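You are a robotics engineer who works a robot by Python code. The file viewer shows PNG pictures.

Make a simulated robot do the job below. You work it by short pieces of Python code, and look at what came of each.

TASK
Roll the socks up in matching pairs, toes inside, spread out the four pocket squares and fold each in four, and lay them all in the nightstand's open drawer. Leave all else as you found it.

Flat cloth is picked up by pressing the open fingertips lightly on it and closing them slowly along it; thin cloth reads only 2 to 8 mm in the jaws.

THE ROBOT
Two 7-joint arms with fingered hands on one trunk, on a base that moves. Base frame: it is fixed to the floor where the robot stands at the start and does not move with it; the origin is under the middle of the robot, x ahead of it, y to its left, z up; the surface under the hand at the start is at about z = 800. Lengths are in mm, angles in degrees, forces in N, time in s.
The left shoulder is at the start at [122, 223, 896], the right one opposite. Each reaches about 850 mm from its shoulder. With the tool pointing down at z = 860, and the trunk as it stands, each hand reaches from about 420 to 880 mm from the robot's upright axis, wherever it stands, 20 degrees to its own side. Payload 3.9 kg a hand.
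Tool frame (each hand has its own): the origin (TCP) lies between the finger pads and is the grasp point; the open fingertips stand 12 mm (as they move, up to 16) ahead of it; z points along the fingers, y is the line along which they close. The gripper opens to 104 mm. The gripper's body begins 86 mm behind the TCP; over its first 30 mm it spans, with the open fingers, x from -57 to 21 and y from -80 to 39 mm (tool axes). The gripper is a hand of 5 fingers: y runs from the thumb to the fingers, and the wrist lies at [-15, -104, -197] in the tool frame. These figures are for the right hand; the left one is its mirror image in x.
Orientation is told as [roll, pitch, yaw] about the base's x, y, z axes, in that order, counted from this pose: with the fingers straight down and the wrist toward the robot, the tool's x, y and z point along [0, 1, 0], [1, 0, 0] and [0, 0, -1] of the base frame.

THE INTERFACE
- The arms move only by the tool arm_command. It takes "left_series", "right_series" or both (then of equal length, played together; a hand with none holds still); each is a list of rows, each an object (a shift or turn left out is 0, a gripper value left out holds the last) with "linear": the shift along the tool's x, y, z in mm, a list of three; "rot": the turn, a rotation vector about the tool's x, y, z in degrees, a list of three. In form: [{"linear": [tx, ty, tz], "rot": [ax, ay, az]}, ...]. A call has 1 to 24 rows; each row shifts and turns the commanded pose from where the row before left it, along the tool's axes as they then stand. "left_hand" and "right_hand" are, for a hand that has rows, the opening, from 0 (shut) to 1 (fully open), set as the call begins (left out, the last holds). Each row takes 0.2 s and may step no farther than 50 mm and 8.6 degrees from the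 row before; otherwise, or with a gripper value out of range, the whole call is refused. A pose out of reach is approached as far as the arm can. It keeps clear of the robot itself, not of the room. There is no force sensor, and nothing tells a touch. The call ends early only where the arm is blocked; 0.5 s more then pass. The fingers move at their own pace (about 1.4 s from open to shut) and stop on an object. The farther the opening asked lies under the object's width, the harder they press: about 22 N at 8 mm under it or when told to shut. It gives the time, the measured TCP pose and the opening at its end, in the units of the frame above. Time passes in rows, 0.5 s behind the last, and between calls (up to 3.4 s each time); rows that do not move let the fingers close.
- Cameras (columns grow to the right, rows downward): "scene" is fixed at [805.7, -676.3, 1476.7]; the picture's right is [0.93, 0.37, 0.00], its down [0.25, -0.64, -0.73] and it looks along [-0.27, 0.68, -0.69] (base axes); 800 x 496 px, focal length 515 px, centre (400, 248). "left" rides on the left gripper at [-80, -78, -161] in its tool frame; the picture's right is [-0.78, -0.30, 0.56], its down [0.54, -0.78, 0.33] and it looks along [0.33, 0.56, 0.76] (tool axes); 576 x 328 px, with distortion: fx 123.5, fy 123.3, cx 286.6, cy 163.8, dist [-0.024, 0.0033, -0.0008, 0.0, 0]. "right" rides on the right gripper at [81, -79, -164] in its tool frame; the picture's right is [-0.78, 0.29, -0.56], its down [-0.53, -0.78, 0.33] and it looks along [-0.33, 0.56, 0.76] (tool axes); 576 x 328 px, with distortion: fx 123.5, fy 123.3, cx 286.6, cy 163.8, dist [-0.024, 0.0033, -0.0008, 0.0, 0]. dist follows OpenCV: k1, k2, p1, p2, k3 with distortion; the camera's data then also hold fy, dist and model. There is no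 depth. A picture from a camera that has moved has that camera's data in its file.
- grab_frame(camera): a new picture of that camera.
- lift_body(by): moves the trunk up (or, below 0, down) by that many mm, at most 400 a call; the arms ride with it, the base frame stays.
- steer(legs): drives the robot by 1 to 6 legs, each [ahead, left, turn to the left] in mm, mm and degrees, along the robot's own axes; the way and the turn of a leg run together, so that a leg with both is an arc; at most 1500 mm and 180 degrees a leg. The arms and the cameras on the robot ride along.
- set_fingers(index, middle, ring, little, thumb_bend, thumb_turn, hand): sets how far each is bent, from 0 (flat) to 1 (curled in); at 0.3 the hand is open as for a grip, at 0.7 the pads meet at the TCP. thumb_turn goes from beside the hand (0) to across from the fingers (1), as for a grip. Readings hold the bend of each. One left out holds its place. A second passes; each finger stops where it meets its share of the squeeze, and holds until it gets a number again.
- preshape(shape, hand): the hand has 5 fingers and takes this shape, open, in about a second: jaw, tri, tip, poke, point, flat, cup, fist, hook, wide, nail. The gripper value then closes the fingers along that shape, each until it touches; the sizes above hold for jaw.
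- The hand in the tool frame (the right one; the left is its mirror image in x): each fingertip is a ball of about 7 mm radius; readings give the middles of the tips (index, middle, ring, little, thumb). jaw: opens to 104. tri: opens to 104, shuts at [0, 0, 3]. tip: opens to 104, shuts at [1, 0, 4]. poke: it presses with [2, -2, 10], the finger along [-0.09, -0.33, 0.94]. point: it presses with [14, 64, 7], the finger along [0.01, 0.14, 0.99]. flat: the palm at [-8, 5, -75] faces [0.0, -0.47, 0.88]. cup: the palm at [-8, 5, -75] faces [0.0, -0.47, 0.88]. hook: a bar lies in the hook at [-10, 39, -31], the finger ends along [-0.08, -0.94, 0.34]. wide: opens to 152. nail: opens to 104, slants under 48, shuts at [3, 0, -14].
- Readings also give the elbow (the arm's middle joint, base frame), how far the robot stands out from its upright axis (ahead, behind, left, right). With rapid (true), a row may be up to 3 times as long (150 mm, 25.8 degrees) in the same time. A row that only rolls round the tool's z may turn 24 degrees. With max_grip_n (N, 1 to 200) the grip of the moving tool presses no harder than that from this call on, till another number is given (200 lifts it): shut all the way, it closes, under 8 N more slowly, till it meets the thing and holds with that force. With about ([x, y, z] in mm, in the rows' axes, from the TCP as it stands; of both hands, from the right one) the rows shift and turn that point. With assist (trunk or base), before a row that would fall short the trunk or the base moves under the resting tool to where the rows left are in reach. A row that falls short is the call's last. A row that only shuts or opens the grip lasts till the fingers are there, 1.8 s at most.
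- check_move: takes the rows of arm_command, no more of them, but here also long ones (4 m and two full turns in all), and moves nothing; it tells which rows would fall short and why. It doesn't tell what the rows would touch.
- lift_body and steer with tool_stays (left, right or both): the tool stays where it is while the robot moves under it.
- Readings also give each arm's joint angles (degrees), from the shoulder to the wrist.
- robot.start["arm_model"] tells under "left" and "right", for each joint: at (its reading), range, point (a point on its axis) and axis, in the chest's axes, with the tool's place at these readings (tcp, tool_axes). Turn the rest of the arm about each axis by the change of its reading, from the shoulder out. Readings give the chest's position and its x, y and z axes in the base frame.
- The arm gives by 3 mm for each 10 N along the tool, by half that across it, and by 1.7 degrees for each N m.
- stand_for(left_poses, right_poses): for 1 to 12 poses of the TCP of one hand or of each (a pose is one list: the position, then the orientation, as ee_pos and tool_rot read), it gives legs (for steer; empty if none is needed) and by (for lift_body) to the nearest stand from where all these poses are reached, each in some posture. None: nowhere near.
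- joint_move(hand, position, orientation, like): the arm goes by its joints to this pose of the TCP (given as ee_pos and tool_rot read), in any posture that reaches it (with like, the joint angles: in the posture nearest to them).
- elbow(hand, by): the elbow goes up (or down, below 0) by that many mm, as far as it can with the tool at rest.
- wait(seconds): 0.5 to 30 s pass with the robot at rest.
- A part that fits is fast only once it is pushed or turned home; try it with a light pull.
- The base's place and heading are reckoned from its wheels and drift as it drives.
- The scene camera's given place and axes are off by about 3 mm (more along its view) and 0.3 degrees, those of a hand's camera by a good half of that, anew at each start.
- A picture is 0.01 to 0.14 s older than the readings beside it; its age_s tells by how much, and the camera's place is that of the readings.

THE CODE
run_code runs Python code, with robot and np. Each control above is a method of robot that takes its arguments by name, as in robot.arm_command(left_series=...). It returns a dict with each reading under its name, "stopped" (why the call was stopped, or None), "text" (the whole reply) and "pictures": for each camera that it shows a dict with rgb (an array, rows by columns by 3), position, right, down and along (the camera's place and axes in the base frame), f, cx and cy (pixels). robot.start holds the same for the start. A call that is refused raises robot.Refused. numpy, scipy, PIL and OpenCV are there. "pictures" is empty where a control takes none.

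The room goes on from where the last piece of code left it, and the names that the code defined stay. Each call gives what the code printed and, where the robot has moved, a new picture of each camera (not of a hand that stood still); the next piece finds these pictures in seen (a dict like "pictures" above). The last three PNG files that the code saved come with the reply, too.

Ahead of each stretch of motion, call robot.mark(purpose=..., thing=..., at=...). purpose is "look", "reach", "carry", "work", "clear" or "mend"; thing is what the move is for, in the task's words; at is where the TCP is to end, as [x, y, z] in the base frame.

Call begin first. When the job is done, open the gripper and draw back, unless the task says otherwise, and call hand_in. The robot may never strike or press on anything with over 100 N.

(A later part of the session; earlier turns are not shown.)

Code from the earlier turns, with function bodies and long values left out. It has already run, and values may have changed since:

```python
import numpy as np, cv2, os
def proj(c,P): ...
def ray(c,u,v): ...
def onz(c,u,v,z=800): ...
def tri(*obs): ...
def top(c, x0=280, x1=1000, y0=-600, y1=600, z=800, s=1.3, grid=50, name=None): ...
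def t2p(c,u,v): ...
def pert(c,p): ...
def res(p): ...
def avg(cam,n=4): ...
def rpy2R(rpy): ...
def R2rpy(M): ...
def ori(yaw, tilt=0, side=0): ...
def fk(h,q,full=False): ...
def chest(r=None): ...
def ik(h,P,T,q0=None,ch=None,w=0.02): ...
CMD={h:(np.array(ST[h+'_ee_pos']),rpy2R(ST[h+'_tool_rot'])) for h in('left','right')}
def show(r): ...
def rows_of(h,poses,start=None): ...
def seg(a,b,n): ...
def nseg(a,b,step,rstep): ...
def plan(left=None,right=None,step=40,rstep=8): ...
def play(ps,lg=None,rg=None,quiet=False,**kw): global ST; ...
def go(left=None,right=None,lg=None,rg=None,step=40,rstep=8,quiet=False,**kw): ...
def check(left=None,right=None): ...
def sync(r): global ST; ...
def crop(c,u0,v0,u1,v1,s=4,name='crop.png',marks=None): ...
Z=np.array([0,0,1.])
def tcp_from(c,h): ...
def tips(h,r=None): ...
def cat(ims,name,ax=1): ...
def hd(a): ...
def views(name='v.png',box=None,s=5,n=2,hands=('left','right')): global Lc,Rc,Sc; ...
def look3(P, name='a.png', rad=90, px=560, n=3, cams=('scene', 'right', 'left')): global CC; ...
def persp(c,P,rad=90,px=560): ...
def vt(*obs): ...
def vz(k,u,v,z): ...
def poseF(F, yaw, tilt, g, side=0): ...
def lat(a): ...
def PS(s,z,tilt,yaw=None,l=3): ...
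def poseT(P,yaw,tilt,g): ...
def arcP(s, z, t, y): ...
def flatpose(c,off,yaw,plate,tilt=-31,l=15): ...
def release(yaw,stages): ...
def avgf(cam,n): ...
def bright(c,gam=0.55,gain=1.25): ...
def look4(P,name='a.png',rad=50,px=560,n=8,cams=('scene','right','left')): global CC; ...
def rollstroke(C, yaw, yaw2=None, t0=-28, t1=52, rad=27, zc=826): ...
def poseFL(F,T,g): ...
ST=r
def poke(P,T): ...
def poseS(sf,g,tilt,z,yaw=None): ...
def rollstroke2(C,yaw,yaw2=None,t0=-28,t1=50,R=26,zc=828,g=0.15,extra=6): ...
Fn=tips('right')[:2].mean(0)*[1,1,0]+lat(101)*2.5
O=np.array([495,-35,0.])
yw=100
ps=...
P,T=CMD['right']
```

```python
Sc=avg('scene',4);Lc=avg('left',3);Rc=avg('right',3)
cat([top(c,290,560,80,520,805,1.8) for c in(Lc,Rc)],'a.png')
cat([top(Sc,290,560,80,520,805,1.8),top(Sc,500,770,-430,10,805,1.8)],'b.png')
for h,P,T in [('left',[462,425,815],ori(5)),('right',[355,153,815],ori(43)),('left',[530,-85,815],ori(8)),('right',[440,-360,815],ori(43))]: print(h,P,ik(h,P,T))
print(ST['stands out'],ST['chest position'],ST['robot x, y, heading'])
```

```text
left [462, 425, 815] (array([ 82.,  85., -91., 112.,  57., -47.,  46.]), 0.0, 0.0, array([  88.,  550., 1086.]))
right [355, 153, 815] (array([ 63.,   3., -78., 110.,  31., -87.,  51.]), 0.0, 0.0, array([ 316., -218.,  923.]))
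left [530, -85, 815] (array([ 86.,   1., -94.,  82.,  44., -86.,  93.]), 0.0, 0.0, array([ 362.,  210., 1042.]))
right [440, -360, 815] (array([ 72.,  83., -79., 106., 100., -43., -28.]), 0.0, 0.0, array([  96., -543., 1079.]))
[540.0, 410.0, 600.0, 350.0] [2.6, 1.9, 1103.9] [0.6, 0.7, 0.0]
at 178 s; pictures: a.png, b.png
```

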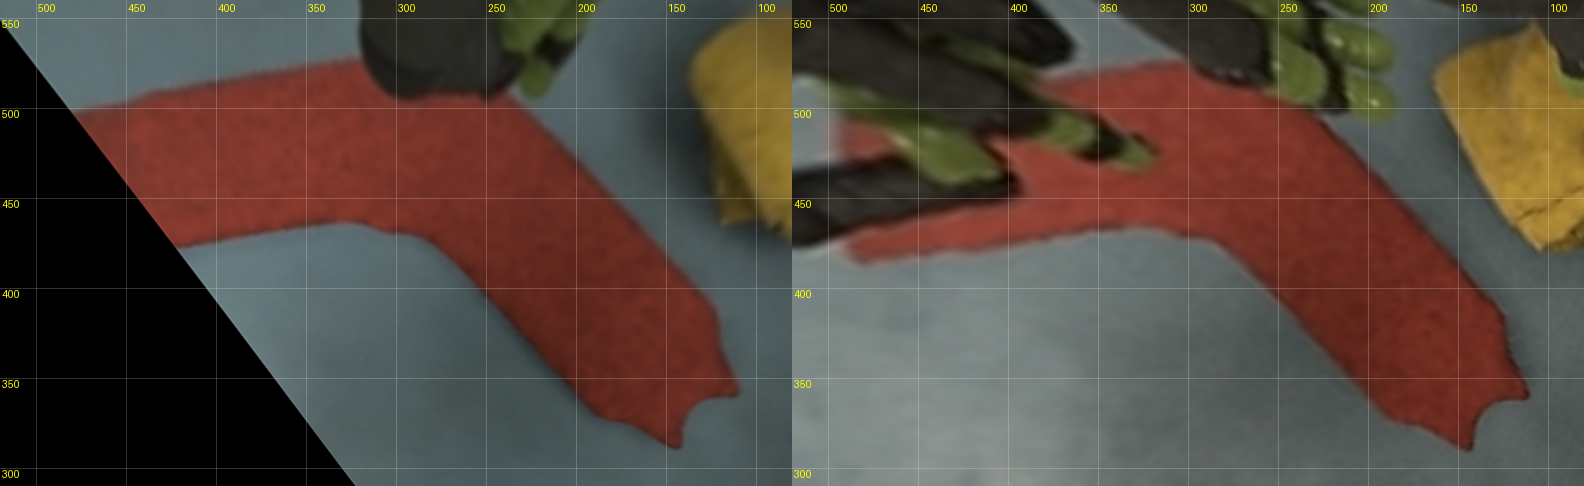

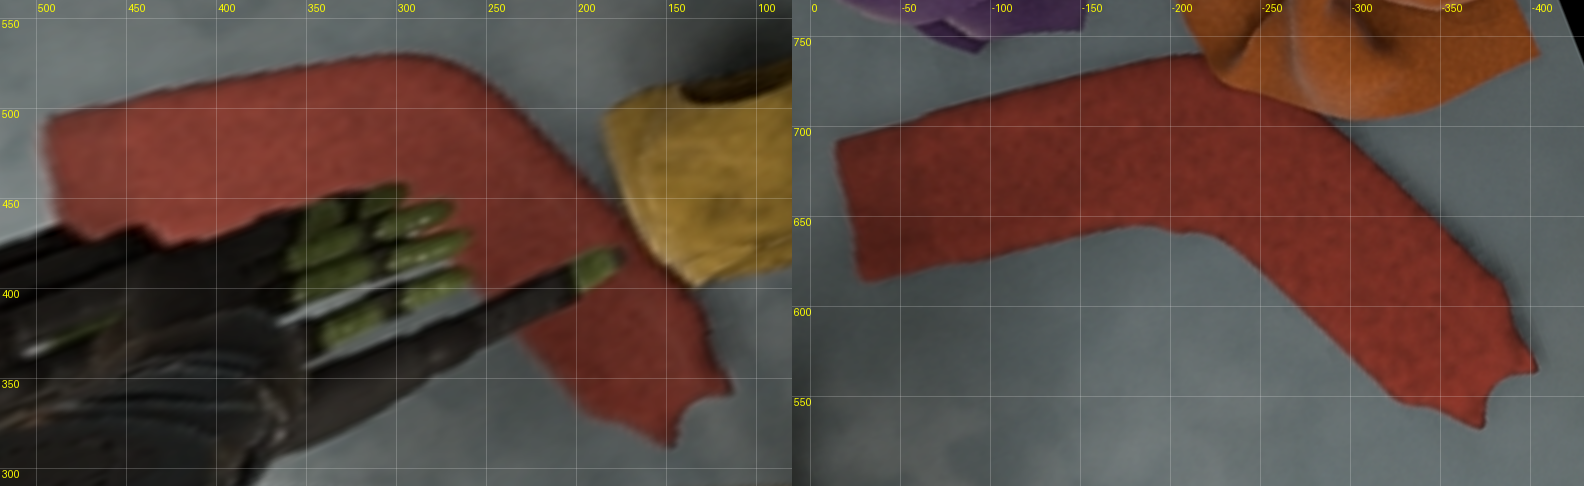

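```python
robot.mark(purpose='reach',thing='red sock',at=[353,158,812])
r=robot.preshape(shape='jaw',hand='left');ST=r
GL=np.array([466,428,0.]);GR=np.array([352.7,158.2,0])
wl=[(GL+[0,-30,862],ori(-2,-1.5)),(GL+Z*826,ori(7,-1.5)),(GL+Z*811.3,ori(7,-1.5))]
wr=[(GR+[18,-8,872],ori(48,-1.5)),(GR+Z*826,ori(43.5,-1.5)),(GR+Z*811.3,ori(43.5,-1.5))]
r=go(left=wl,right=wr,lg=.27,rg=.28,step=[30,14,5]);print(tips('left').round(1),tips('right').round(1),r['right_elbow'])
GR2=GR+hd(43.5)*16
r=play(dict(left=[CMD['left']]*4,right=seg(CMD['right'],(GR2+Z*811.3,ori(43.5,-1.5)),3)+[(GR2+Z*811.3,ori(43.5,-1.5))]),lg=0,rg=0,max_grip_n=7)
views(box=(310,90,480,210),s=8)
```

```text
t 182.1 stopped None
left [466.6, 428.9, 813.1] [-0.2, -1.6, 6.7] w 28.1 err [0.6 0.9 1.8] bend [0.59, 0.59, 0.59, 0.59, 0.59, 1.0] q [80, 85, -90, 111, 53, -46, 49]
right [352.1, 159.5, 813.2] [-0.2, -1.3, 43.4] w 30.7 err [-0.6  1.3  1.9] bend [0.59, 0.59, 0.59, 0.59, 0.58, 1.0] q [76, 3, -90, 110, 36, -78, 65]
[[488.3 425.4 810. ]
 [485.7 442.5 809.9]
 [485.9 456.8 813.4]
 [485.6 474.1 825.3]
 [445.4 426.1 809.6]] [[363.5 178.9 810.4]
 [375.4 166.5 809.7]
 [387.7 154.1 814.1]
 [398.9 144.1 825.7]
 [335.6 144.2 809.4]] [348.0, -223.0, 987.1]
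t 183.4 stopped None
left [466.8, 428.6, 813.6] [-0.3, -1.6, 6.7] w 0.0 err [0.8 0.6 2.3] bend [0.7, 0.71, 0.71, 0.71, 0.69, 1.0] q [80, 85, -90, 112, 53, -46, 49]
right [363.4, 170.6, 813.4] [-0.2, -1.3, 43.5] w 3.3 err [-0.9  1.4  2.1] bend [0.7, 0.7, 0.71, 0.71, 0.67, 1.0] q [76, 2, -90, 107, 37, -76, 63]
at 184 s; pictures: scene, right, left, s_v.png, h_v.png
```

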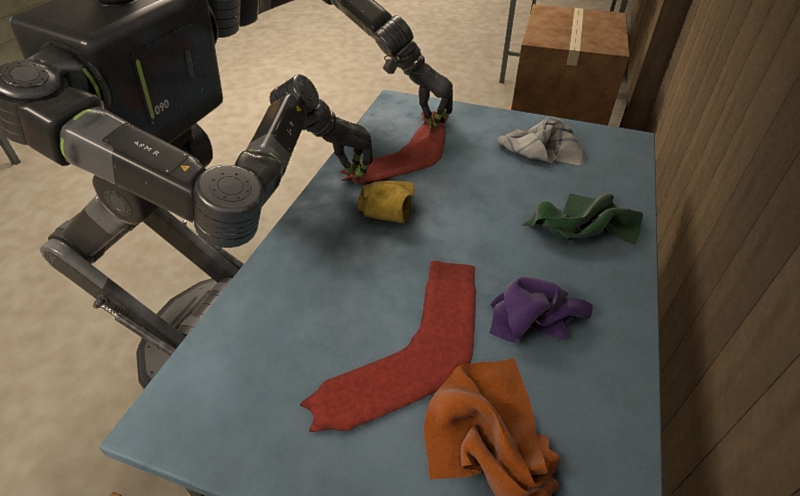

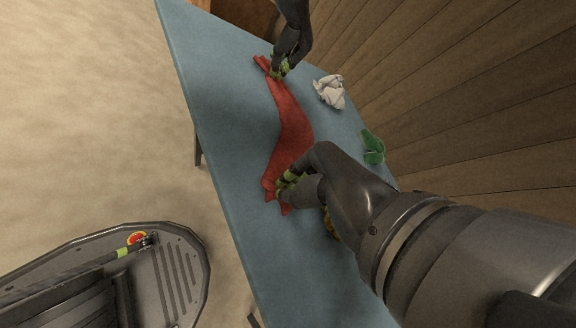

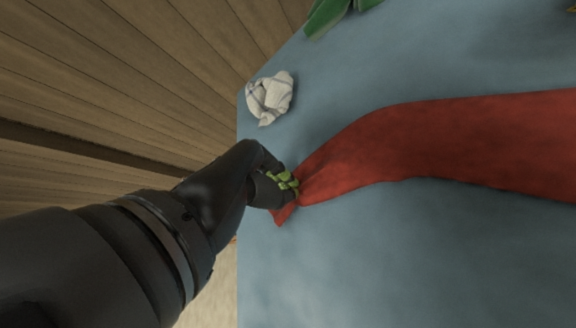

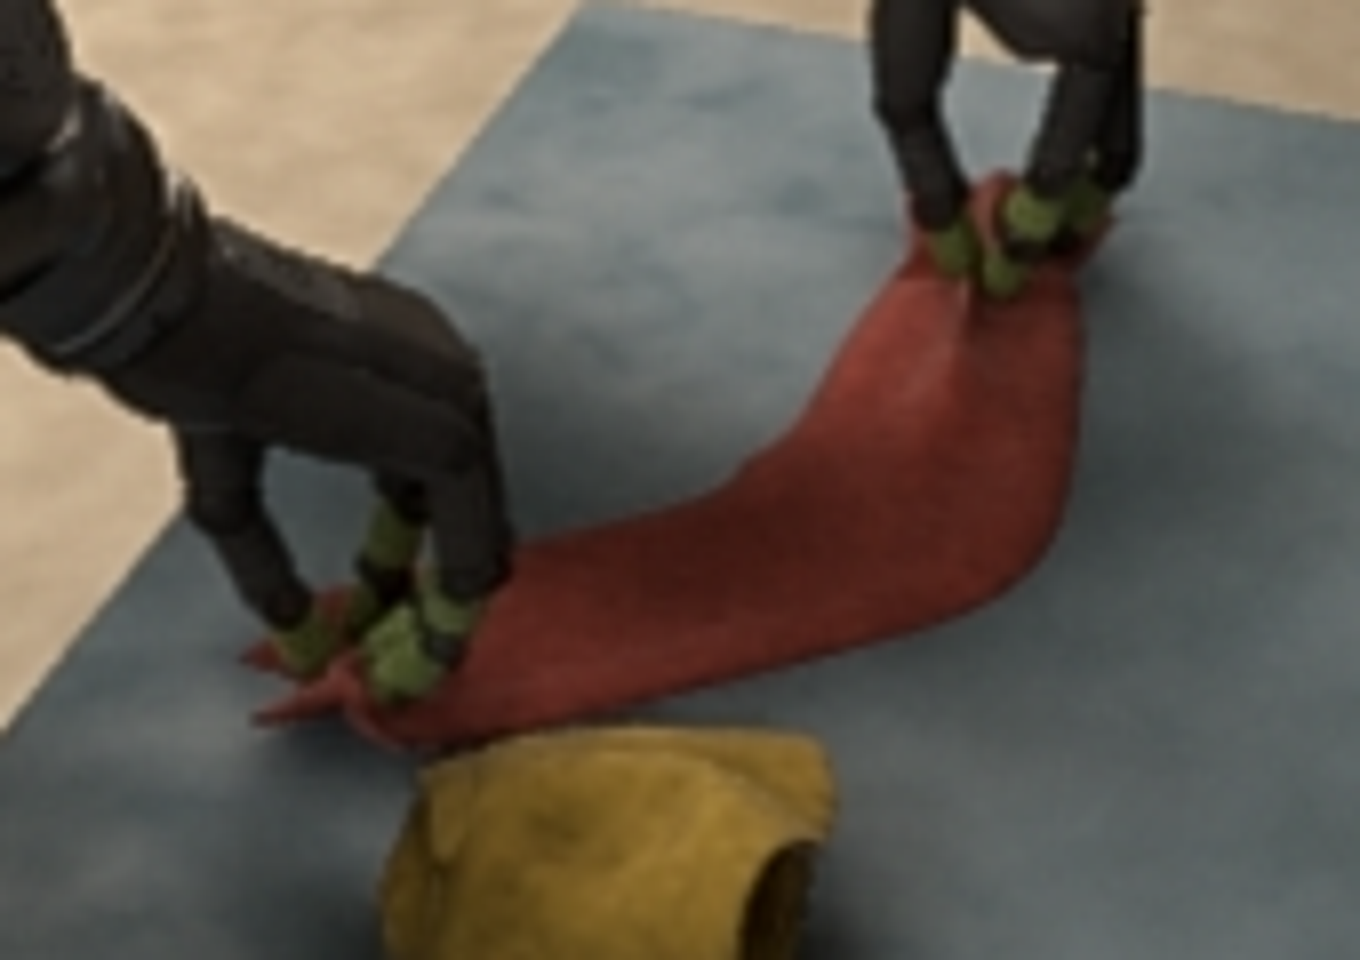

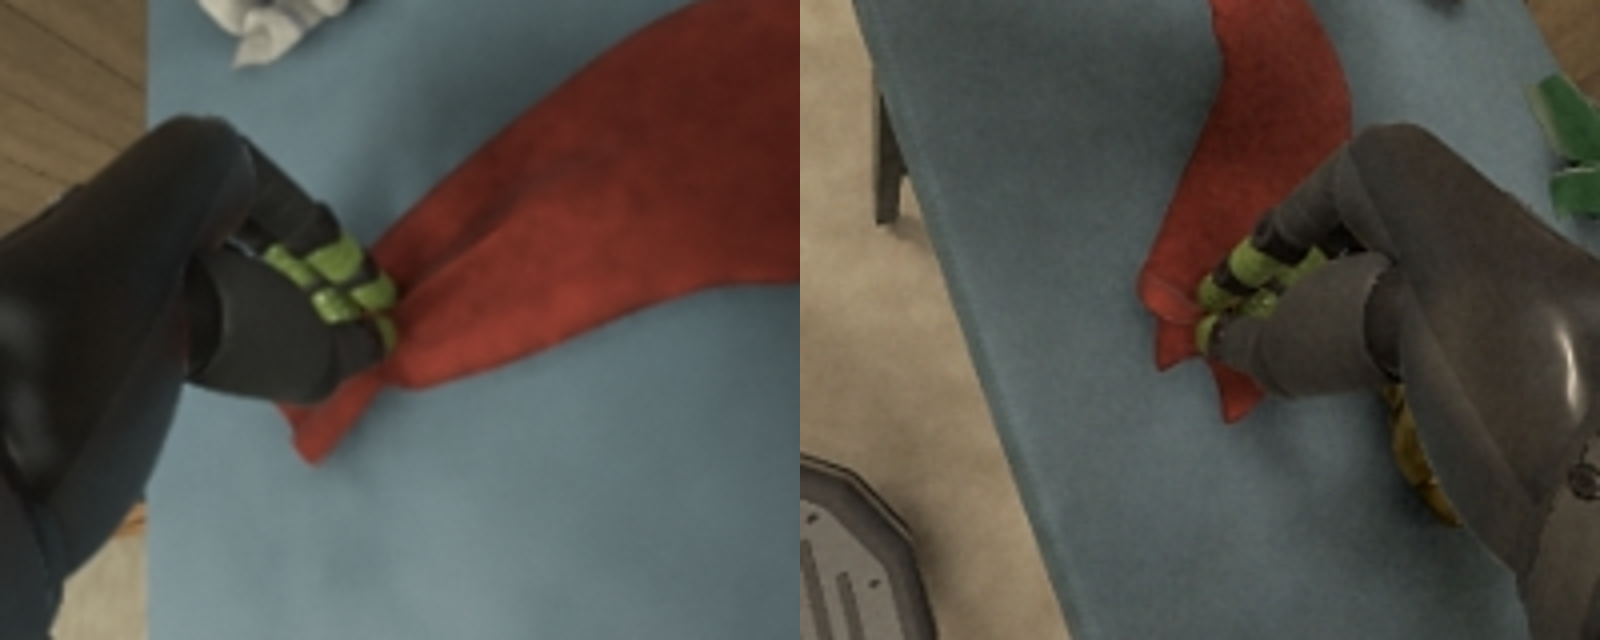

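```python
robot.mark(purpose='carry',thing='red sock',at=[585,-345,820])
PL=GL+Z*813;PR=GR2+Z*813
r=go(left=[(PL+[0,-1,15],ori(7)),(PL+[-2,-6,90],ori(7)),(PL+[10,-40,165],ori(8)),(PL+[30,-150,175],ori(9))],
     right=[(PR+[0,1,15],ori(43.5)),(PR+[0,1,90],ori(43.5)),(PR+[16,-33,165],ori(44.5)),(PR+[40,-142,175],ori(45.5))],step=[8,25,30,35],quiet=True)
before=robot.grab_frame(camera='scene')
r=robot.steer(legs=[[120,-30,0]]);sync(r);print(r['text'])
```

```text
t: 189.8
left_ee_pos: [618.4, 248.8, 987.1]
left_tool_rot: [-0.2, -0.2, 8.9]
left_grip_width: 0.0
left_shape: jaw
left_bend: [0.7, 0.71, 0.72, 0.72, 0.7, 1.0]
left_fingertips: [[-7.2, 2.9, 3.8], [10.9, 2.9, 3.8], [26.8, -1.2, 1.5], [43.0, 2.2, -12.0], [1.9, -11.1, 4.3]]
left_joint angles: [102.2, 63.7, -80.7, 117.4, 66.3, -84.3, 62.1]
left_elbow: [325.0, 477.0, 1120.0]
right_ee_pos: [525.6, -2.4, 987.4]
right_tool_rot: [-0.2, 0.2, 45.4]
right_grip_width: 0.0
right_shape: jaw
right_bend: [0.69, 0.7, 0.72, 0.72, 0.7, 1.0]
right_fingertips: [[6.7, 4.0, 5.4], [-11.7, 3.8, 5.0], [-28.1, -0.3, 0.5], [-42.4, 1.5, -11.9], [0.9, -9.8, 4.5]]
right_joint angles: [88.9, 23.4, -65.2, 119.6, 67.5, -87.2, 45.3]
right_elbow: [469.0, -367.0, 1070.0]
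trunk travel left (down, up): [-220.0, 172.0]
robot x, y, heading: [124.3, -32.3, -0.1]
stands out: [540.0, 410.0, 580.0, 410.0]
chest position: [124.6, -29.3, 1103.6]
chest axes: [[0.9942, -0.0006, -0.1078], [0.0005, 1.0, -0.0012], [0.1078, 0.0011, 0.9942]]
at 190 s; pictures: scene, right, left
```

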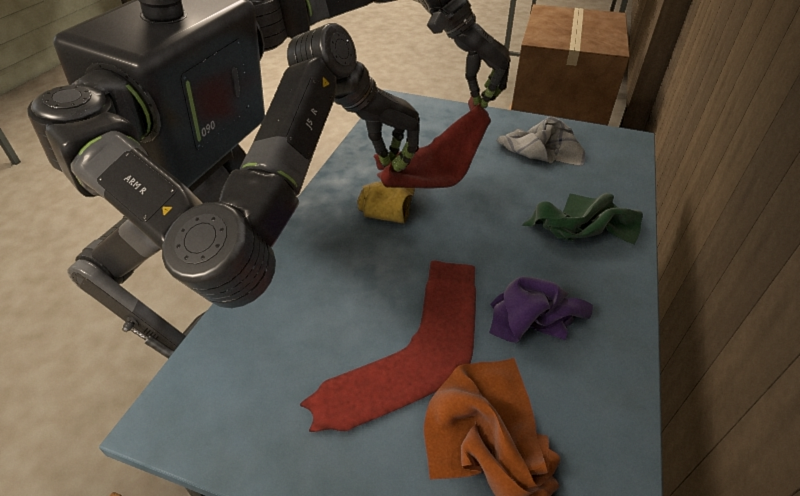

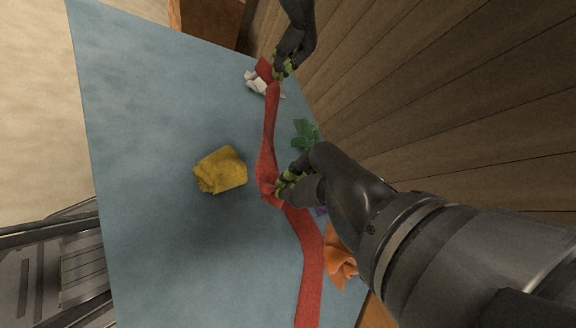

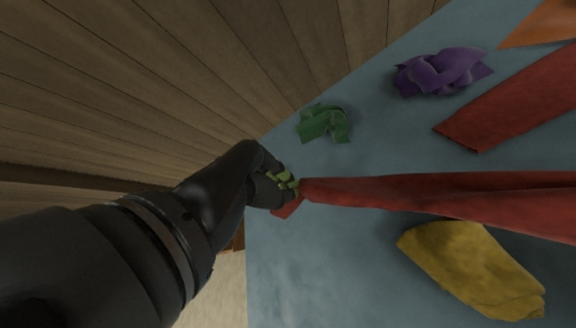

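```python
Sc=avg('scene',4);Lc=avg('left',3);Rc=avg('right',3)
crop(Sc,350,50,530,200,8,'a.png',marks=list(tips('left'))+list(tips('right')))
cat([top(c,560,800,-330,20,805,1.6) for c in(Sc,Lc,Rc)],'b.png')
print(tri((Sc,453,186),(Rc,262,160)))
```

```text
(array([593.7,  99.4, 863.6]), [21.9, 21.9])
at 195 s; pictures: a.png, b.png
```

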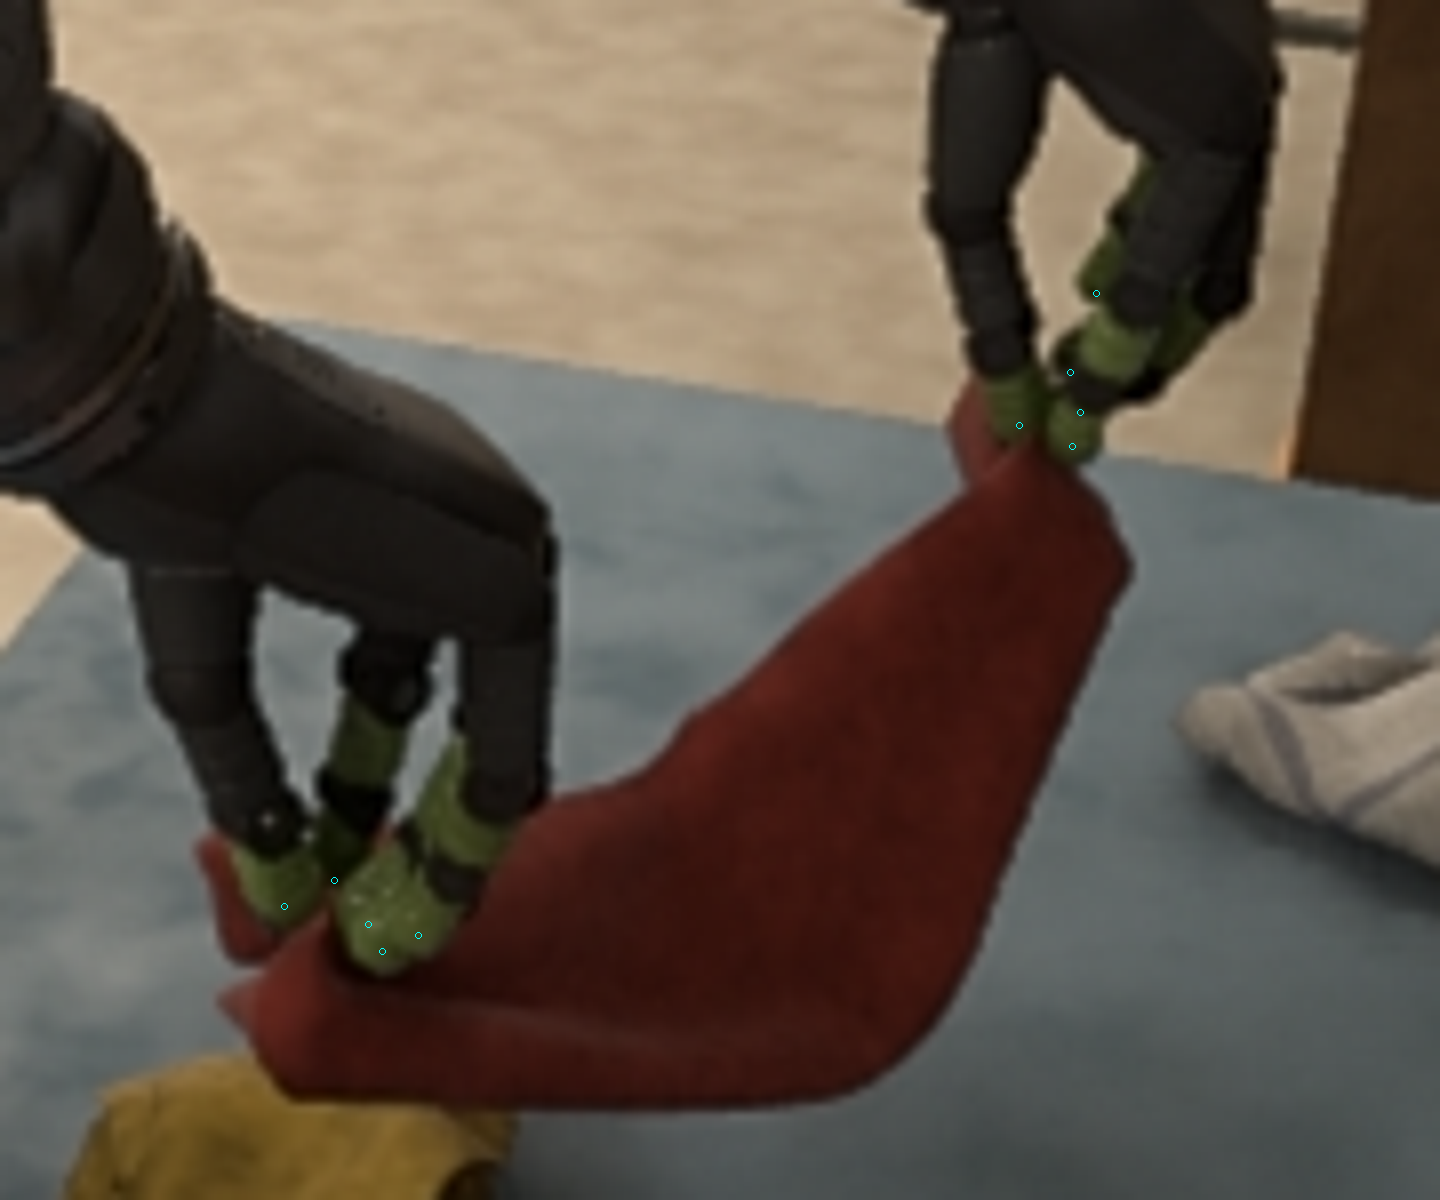

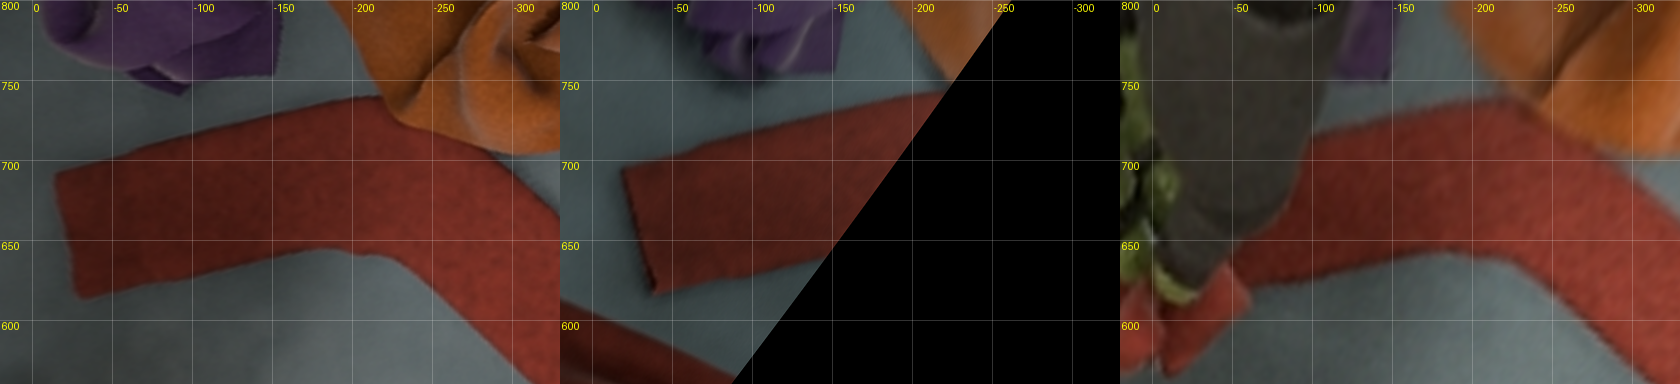

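```python
TL=np.array([669,-78,0.]);TR=np.array([585.6,-341,0]);n=hd(-17.6);cdir=hd(72.4)
path=[(70,170,130),(86,128,22),(85,104,18),(73,84,15),(55,64,12),(35,44,8),(17,27,3),(5,15,0),(0,9,0)]
wl=[(TL+n*a+cdir*c+Z*(812+h),ori(11)) for a,h,c in path]
wr=[(TR+n*a+cdir*(c+[4,4,4,4,4,3,2,5,12][i])+Z*(812+h),ori(47.4)) for i,(a,h,c) in enumerate(path)]
r=go(left=wl,right=wr,step=[35,30,14,14,14,14,14,10,7])
Sc=avg('scene',4);Lc=avg('left',3);Rc=avg('right',3)
crop(Sc,280,220,520,450,5,'a.png')
cat([top(c,500,780,-440,20,807,1.7) for c in(Sc,Rc)],'b.png')
```

```text
t 205.7 stopped None
left [669.1, -78.3, 820.8] [0.0, -0.1, 11.0] w 0.0 err [ 0.1 -0.3 -0.2] bend [0.7, 0.71, 0.72, 0.72, 0.7, 1.0] q [89, 6, -95, 85, 46, -85, 94]
right [589.4, -329.3, 820.9] [0.0, -0.1, 47.6] w 0.0 err [ 0.2  0.3 -0.1] bend [0.69, 0.7, 0.72, 0.72, 0.7, 1.0] q [56, 71, -56, 107, 89, -53, -20]
at 206 s; pictures: scene, right, left, a.png, b.png
```

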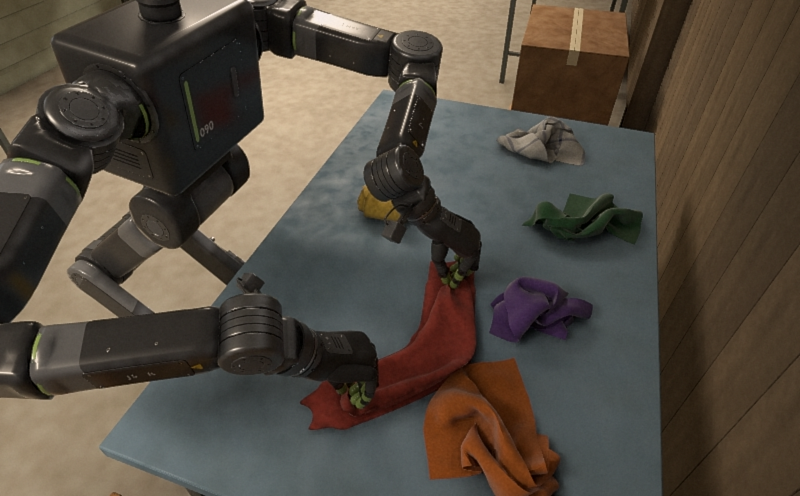

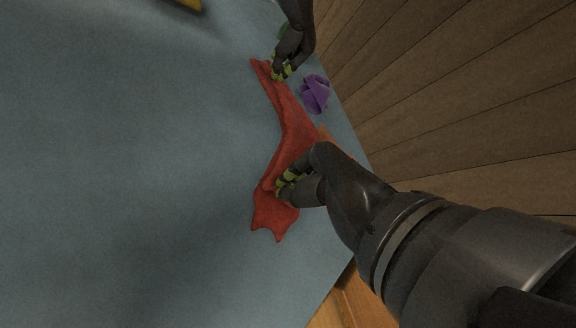

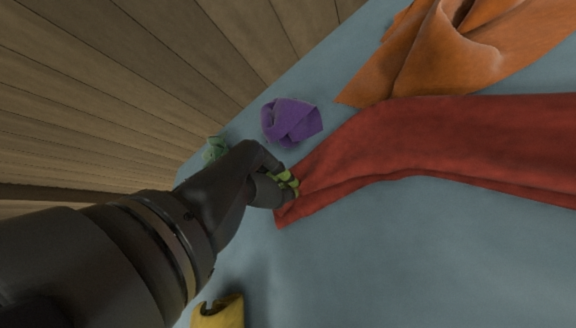

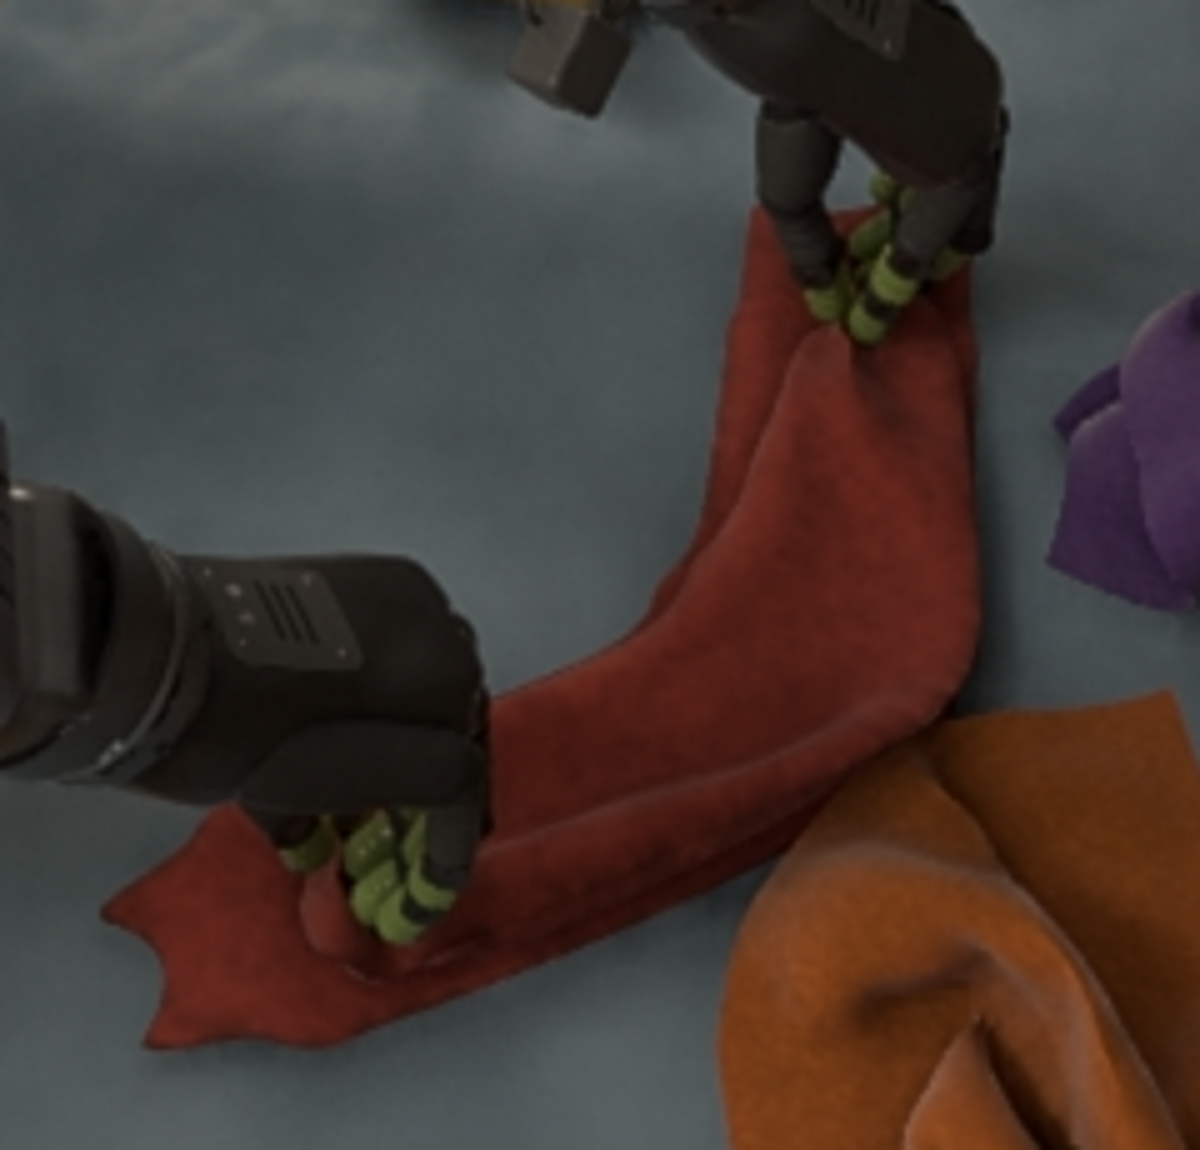

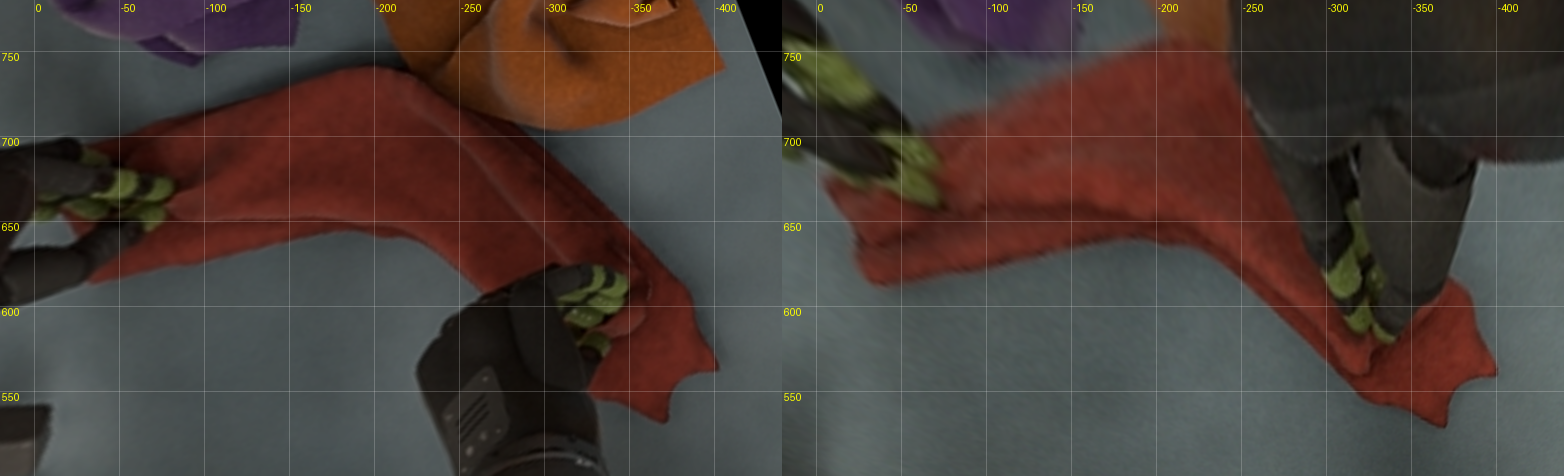

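```python
look4([675,-130,810],'a.png',rad=110,n=5)
look4([610,-310,810],'b.png',rad=85,n=5)
```

```text
at 206 s; pictures: a.png, b.png
```

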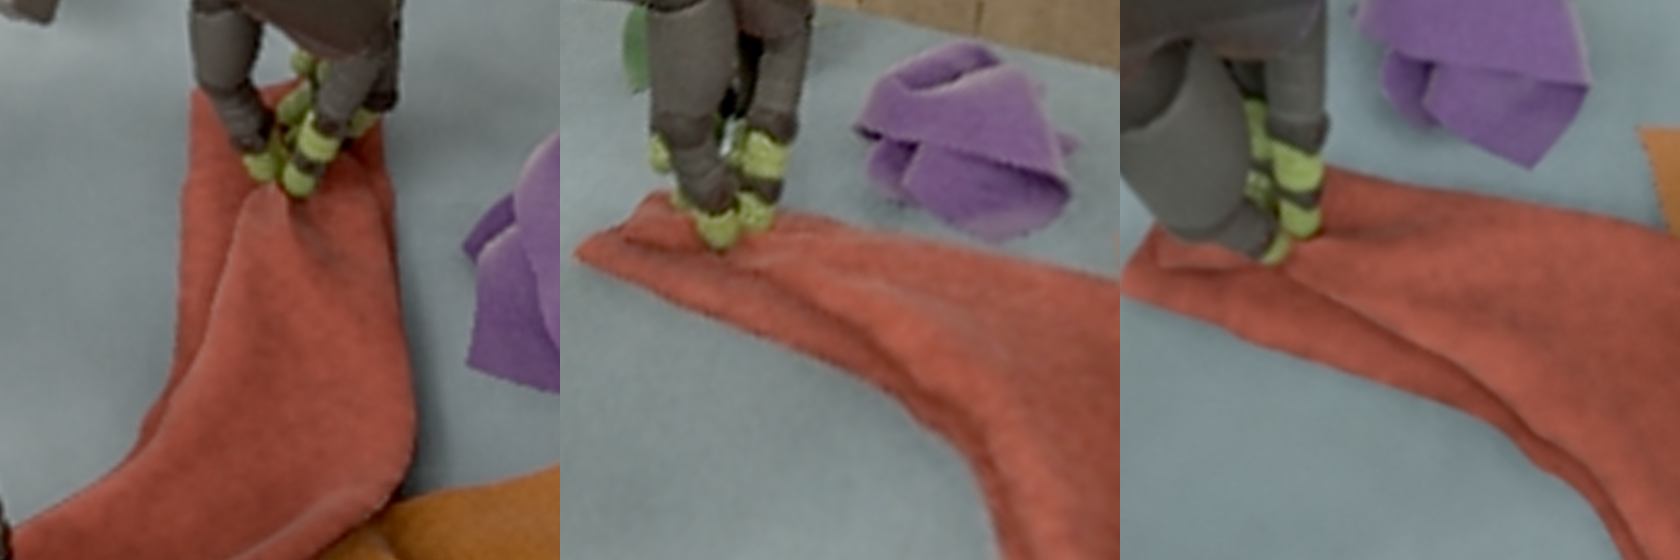

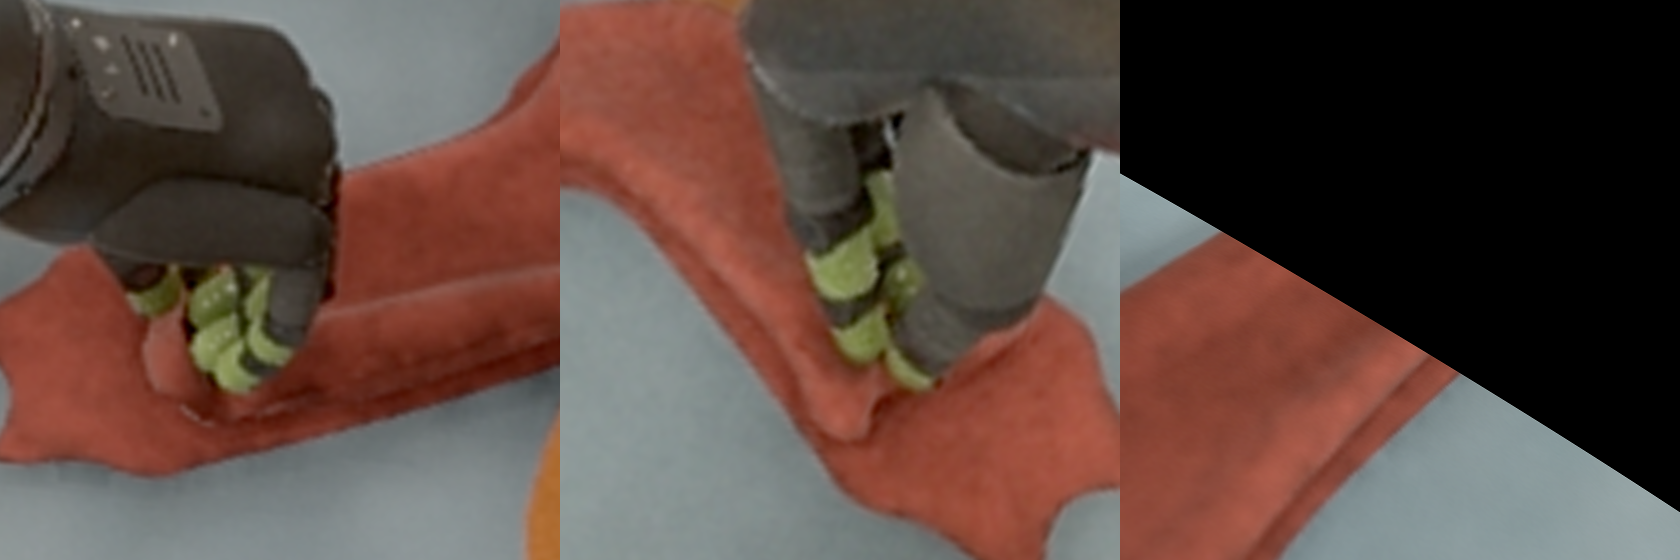

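```python
f=hd(47.4)
pr=[(TR+f*s+Z*z,ori(47.4,t)) for s,z,t in[(11,829,6),(7,838,14),(2,844,22),(-3,844,30),(-6,838,36),(-5,830,38),(-1,824,34),(3,820,26),(5,817,18),(6,816,10),(6,815,3)]]
pl=[CMD['left']]*7+seg(CMD['left'],(TL+[2,0,814.5],ori(11,-1.5)),4)
r=play(dict(left=pl,right=pr),quiet=True)
look3([600,-320,810],'b.png',rad=85,cams=('scene','right'))
r=play(dict(left=[(TL+[2,0,814],ori(11,-1.5))]*3,right=seg(CMD['right'],(TR+f*-12+Z*813.5,ori(47.4,-3)),3)),lg=.36,rg=.32);print(tips('right').round(1))
Sc=avg('scene',4);Lc=avg('left',3);Rc=avg('right',3)
crop(Sc,280,220,520,450,5,'a.png')
look3([590,-340,810],'c.png',rad=70,px=700,cams=('scene','right'))
```

```text
t 210.7 stopped None
left [671.3, -78.3, 814.7] [-0.1, -1.5, 11.0] w 43.2 err [ 0.3 -0.3  0.7] bend [0.52, 0.52, 0.55, 0.56, 0.56, 1.0] q [88, 6, -96, 85, 44, -84, 95]
right [578.4, -349.6, 813.9] [0.1, -3.2, 47.3] w 43.2 err [0.9 0.2 0.4] bend [0.54, 0.54, 0.57, 0.57, 0.55, 1.0] q [50, 76, -53, 107, 94, -47, -26]
[[ 593.9 -324.2  813.5]
 [ 605.3 -336.8  812.2]
 [ 614.8 -350.2  815.3]
 [ 627.6 -360.2  827.3]
 [ 559.7 -369.1  809.8]]
at 212 s; pictures: scene, right, left, b.png, a.png, c.png
```

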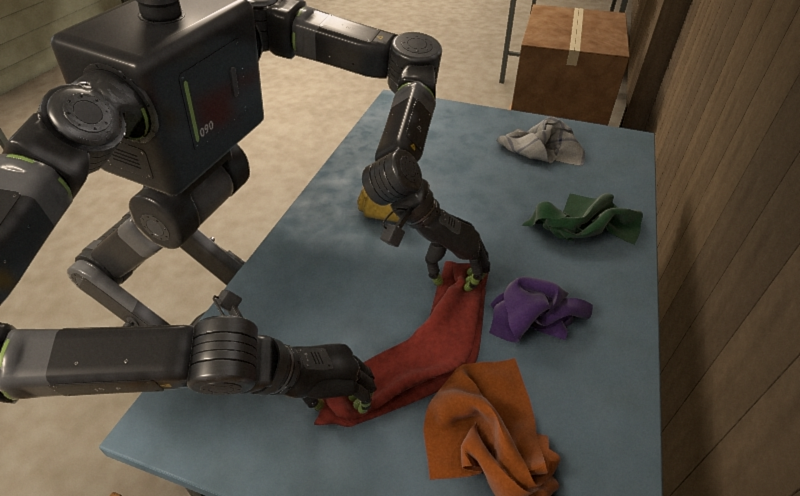

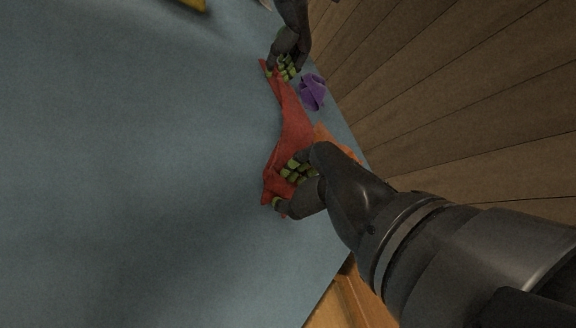

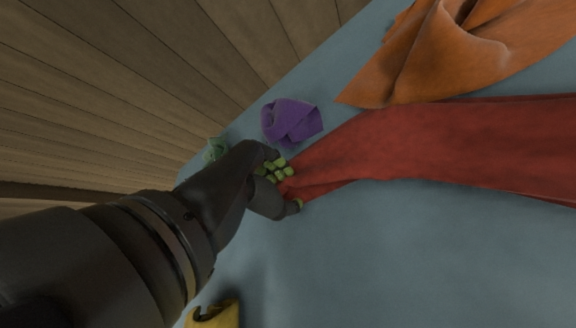

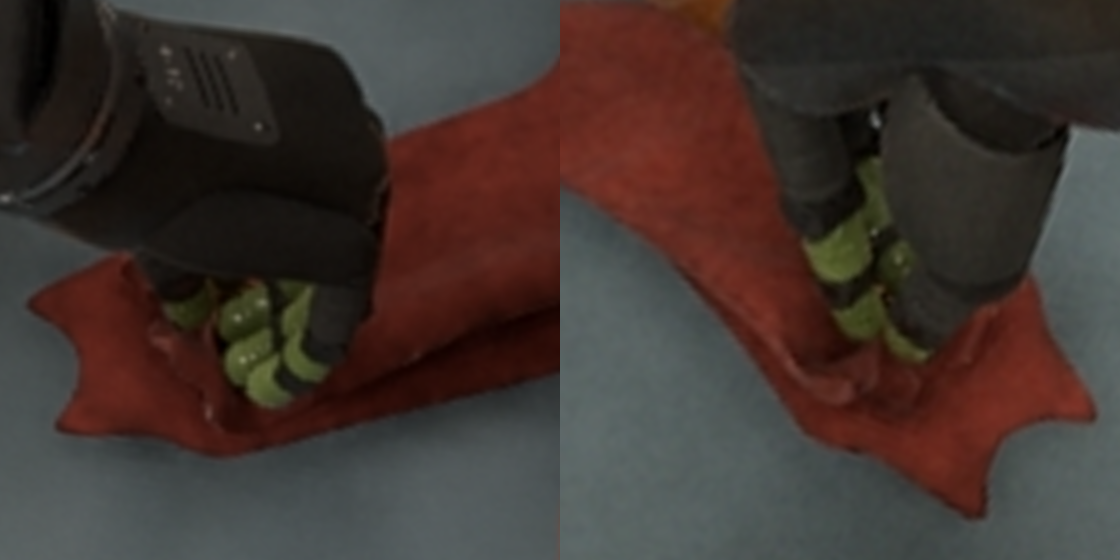

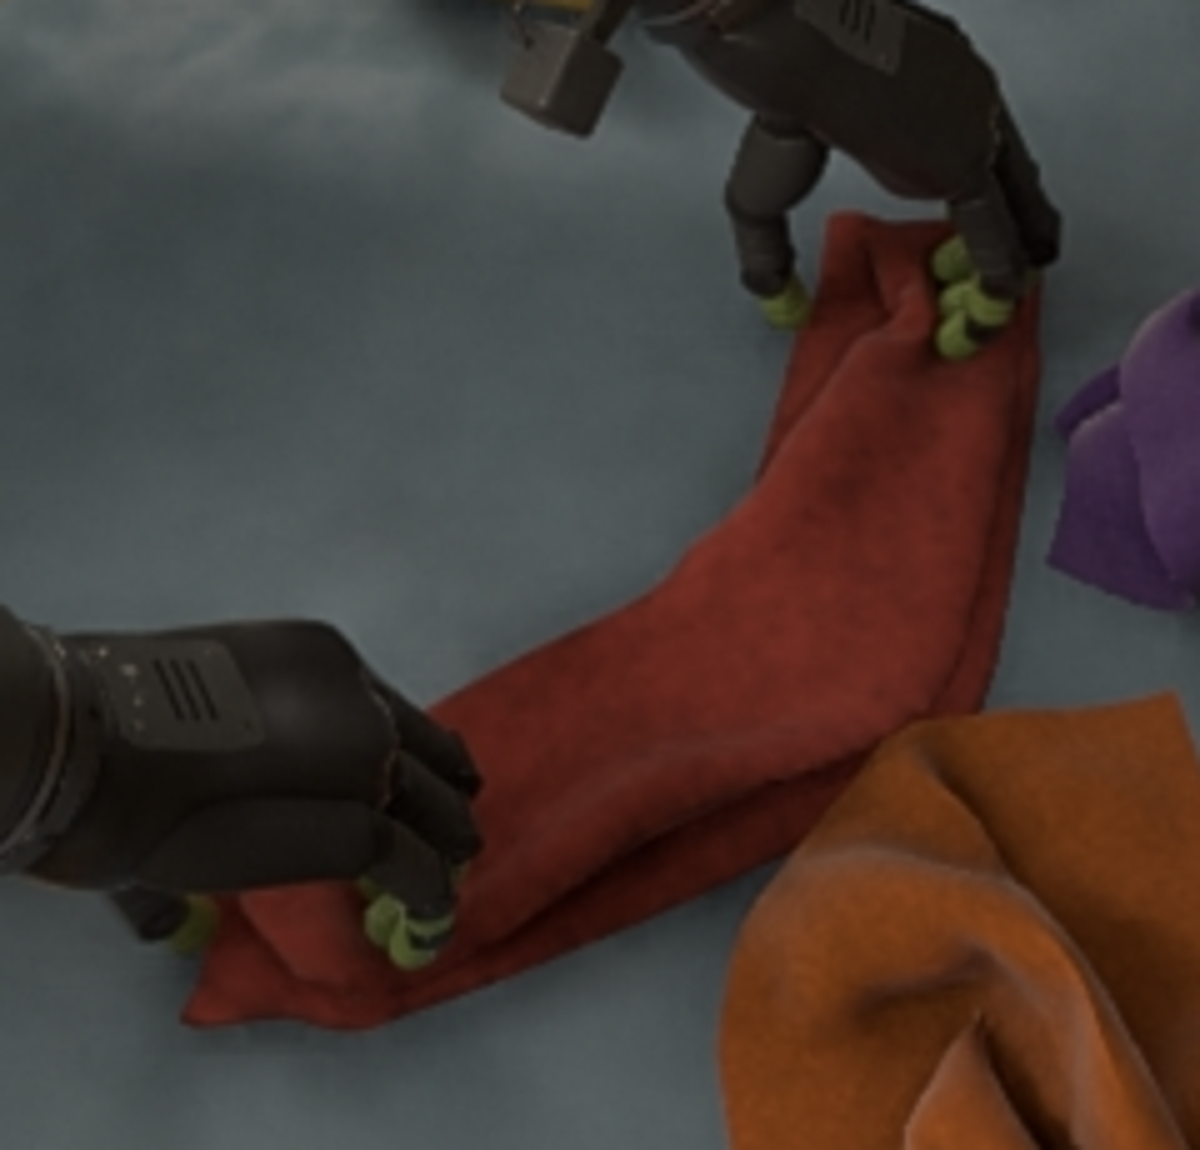

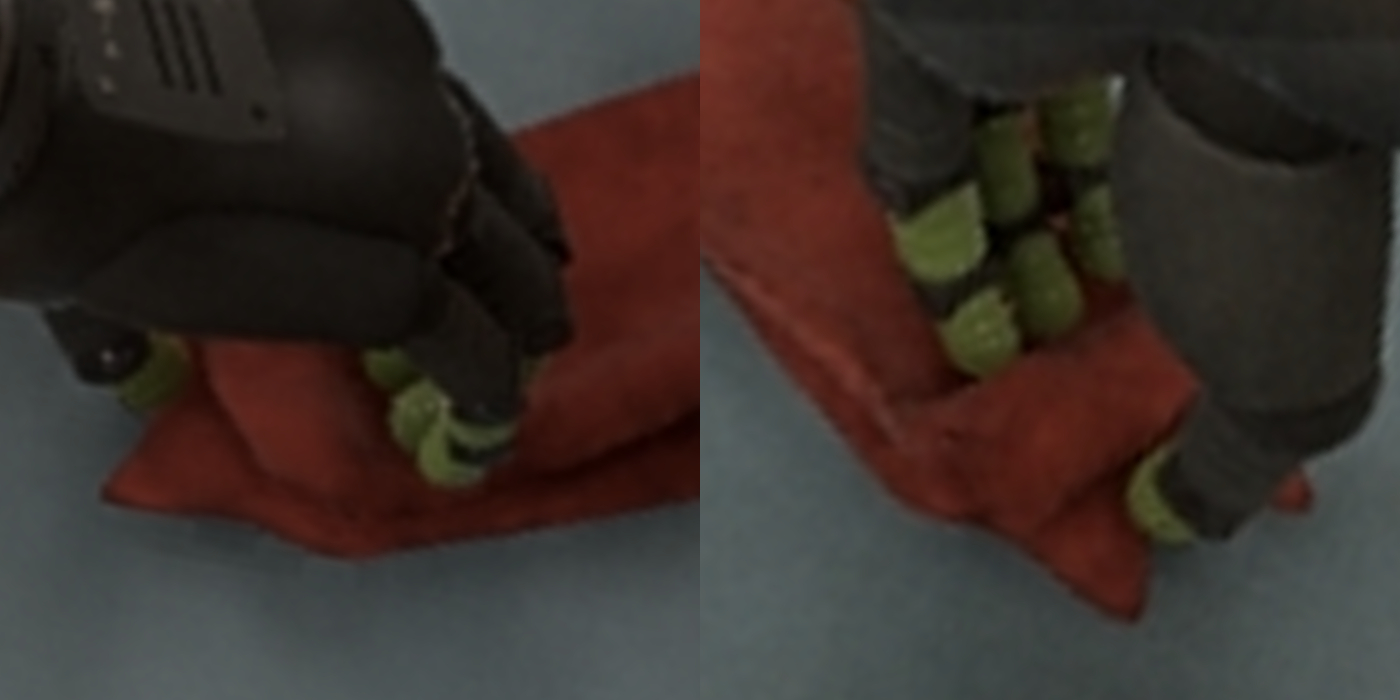

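```python
robot.mark(purpose='work',thing='red socks',at=[598,-329,813])
yw=47.4;O=np.array([597,-329,0.])   # finger line stays here
def poseS(sf,g,tilt,z,yaw=None): 
    return poseF(O+hd(yw)*sf+Z*z,yw if yaw is None else yaw,tilt,g)
PIN=np.array([676,-50,0.])
wl=[([672,-74,842],ori(5)),(PIN+Z*840,ori(-60)),(PIN+Z*813.6,ori(-60))]
r=go(left=wl[:1],step=10,quiet=True)
r=go(left=wl[1:],right=[poseS(3,.24,10,813.5),poseS(3,.24,-4.5,809.7)],lg=.12,step=[20,7]);
```

```text
t 216.7 stopped None
left [676.8, -50.7, 815.6] [0.1, 0.0, -60.1] w 13.2 err [ 0.8 -0.7  2. ] bend [0.7, 0.68, 0.69, 0.69, 0.65, 1.0] q [88, 22, -93, 82, 83, -46, 0]
right [585.9, -341.2, 815.0] [0.1, -4.5, 47.3] w 33.0 err [0.6 0.5 2.7] bend [0.58, 0.57, 0.57, 0.57, 0.58, 1.0] q [51, 75, -54, 106, 94, -46, -26]
at 217 s; pictures: scene, right, left
```

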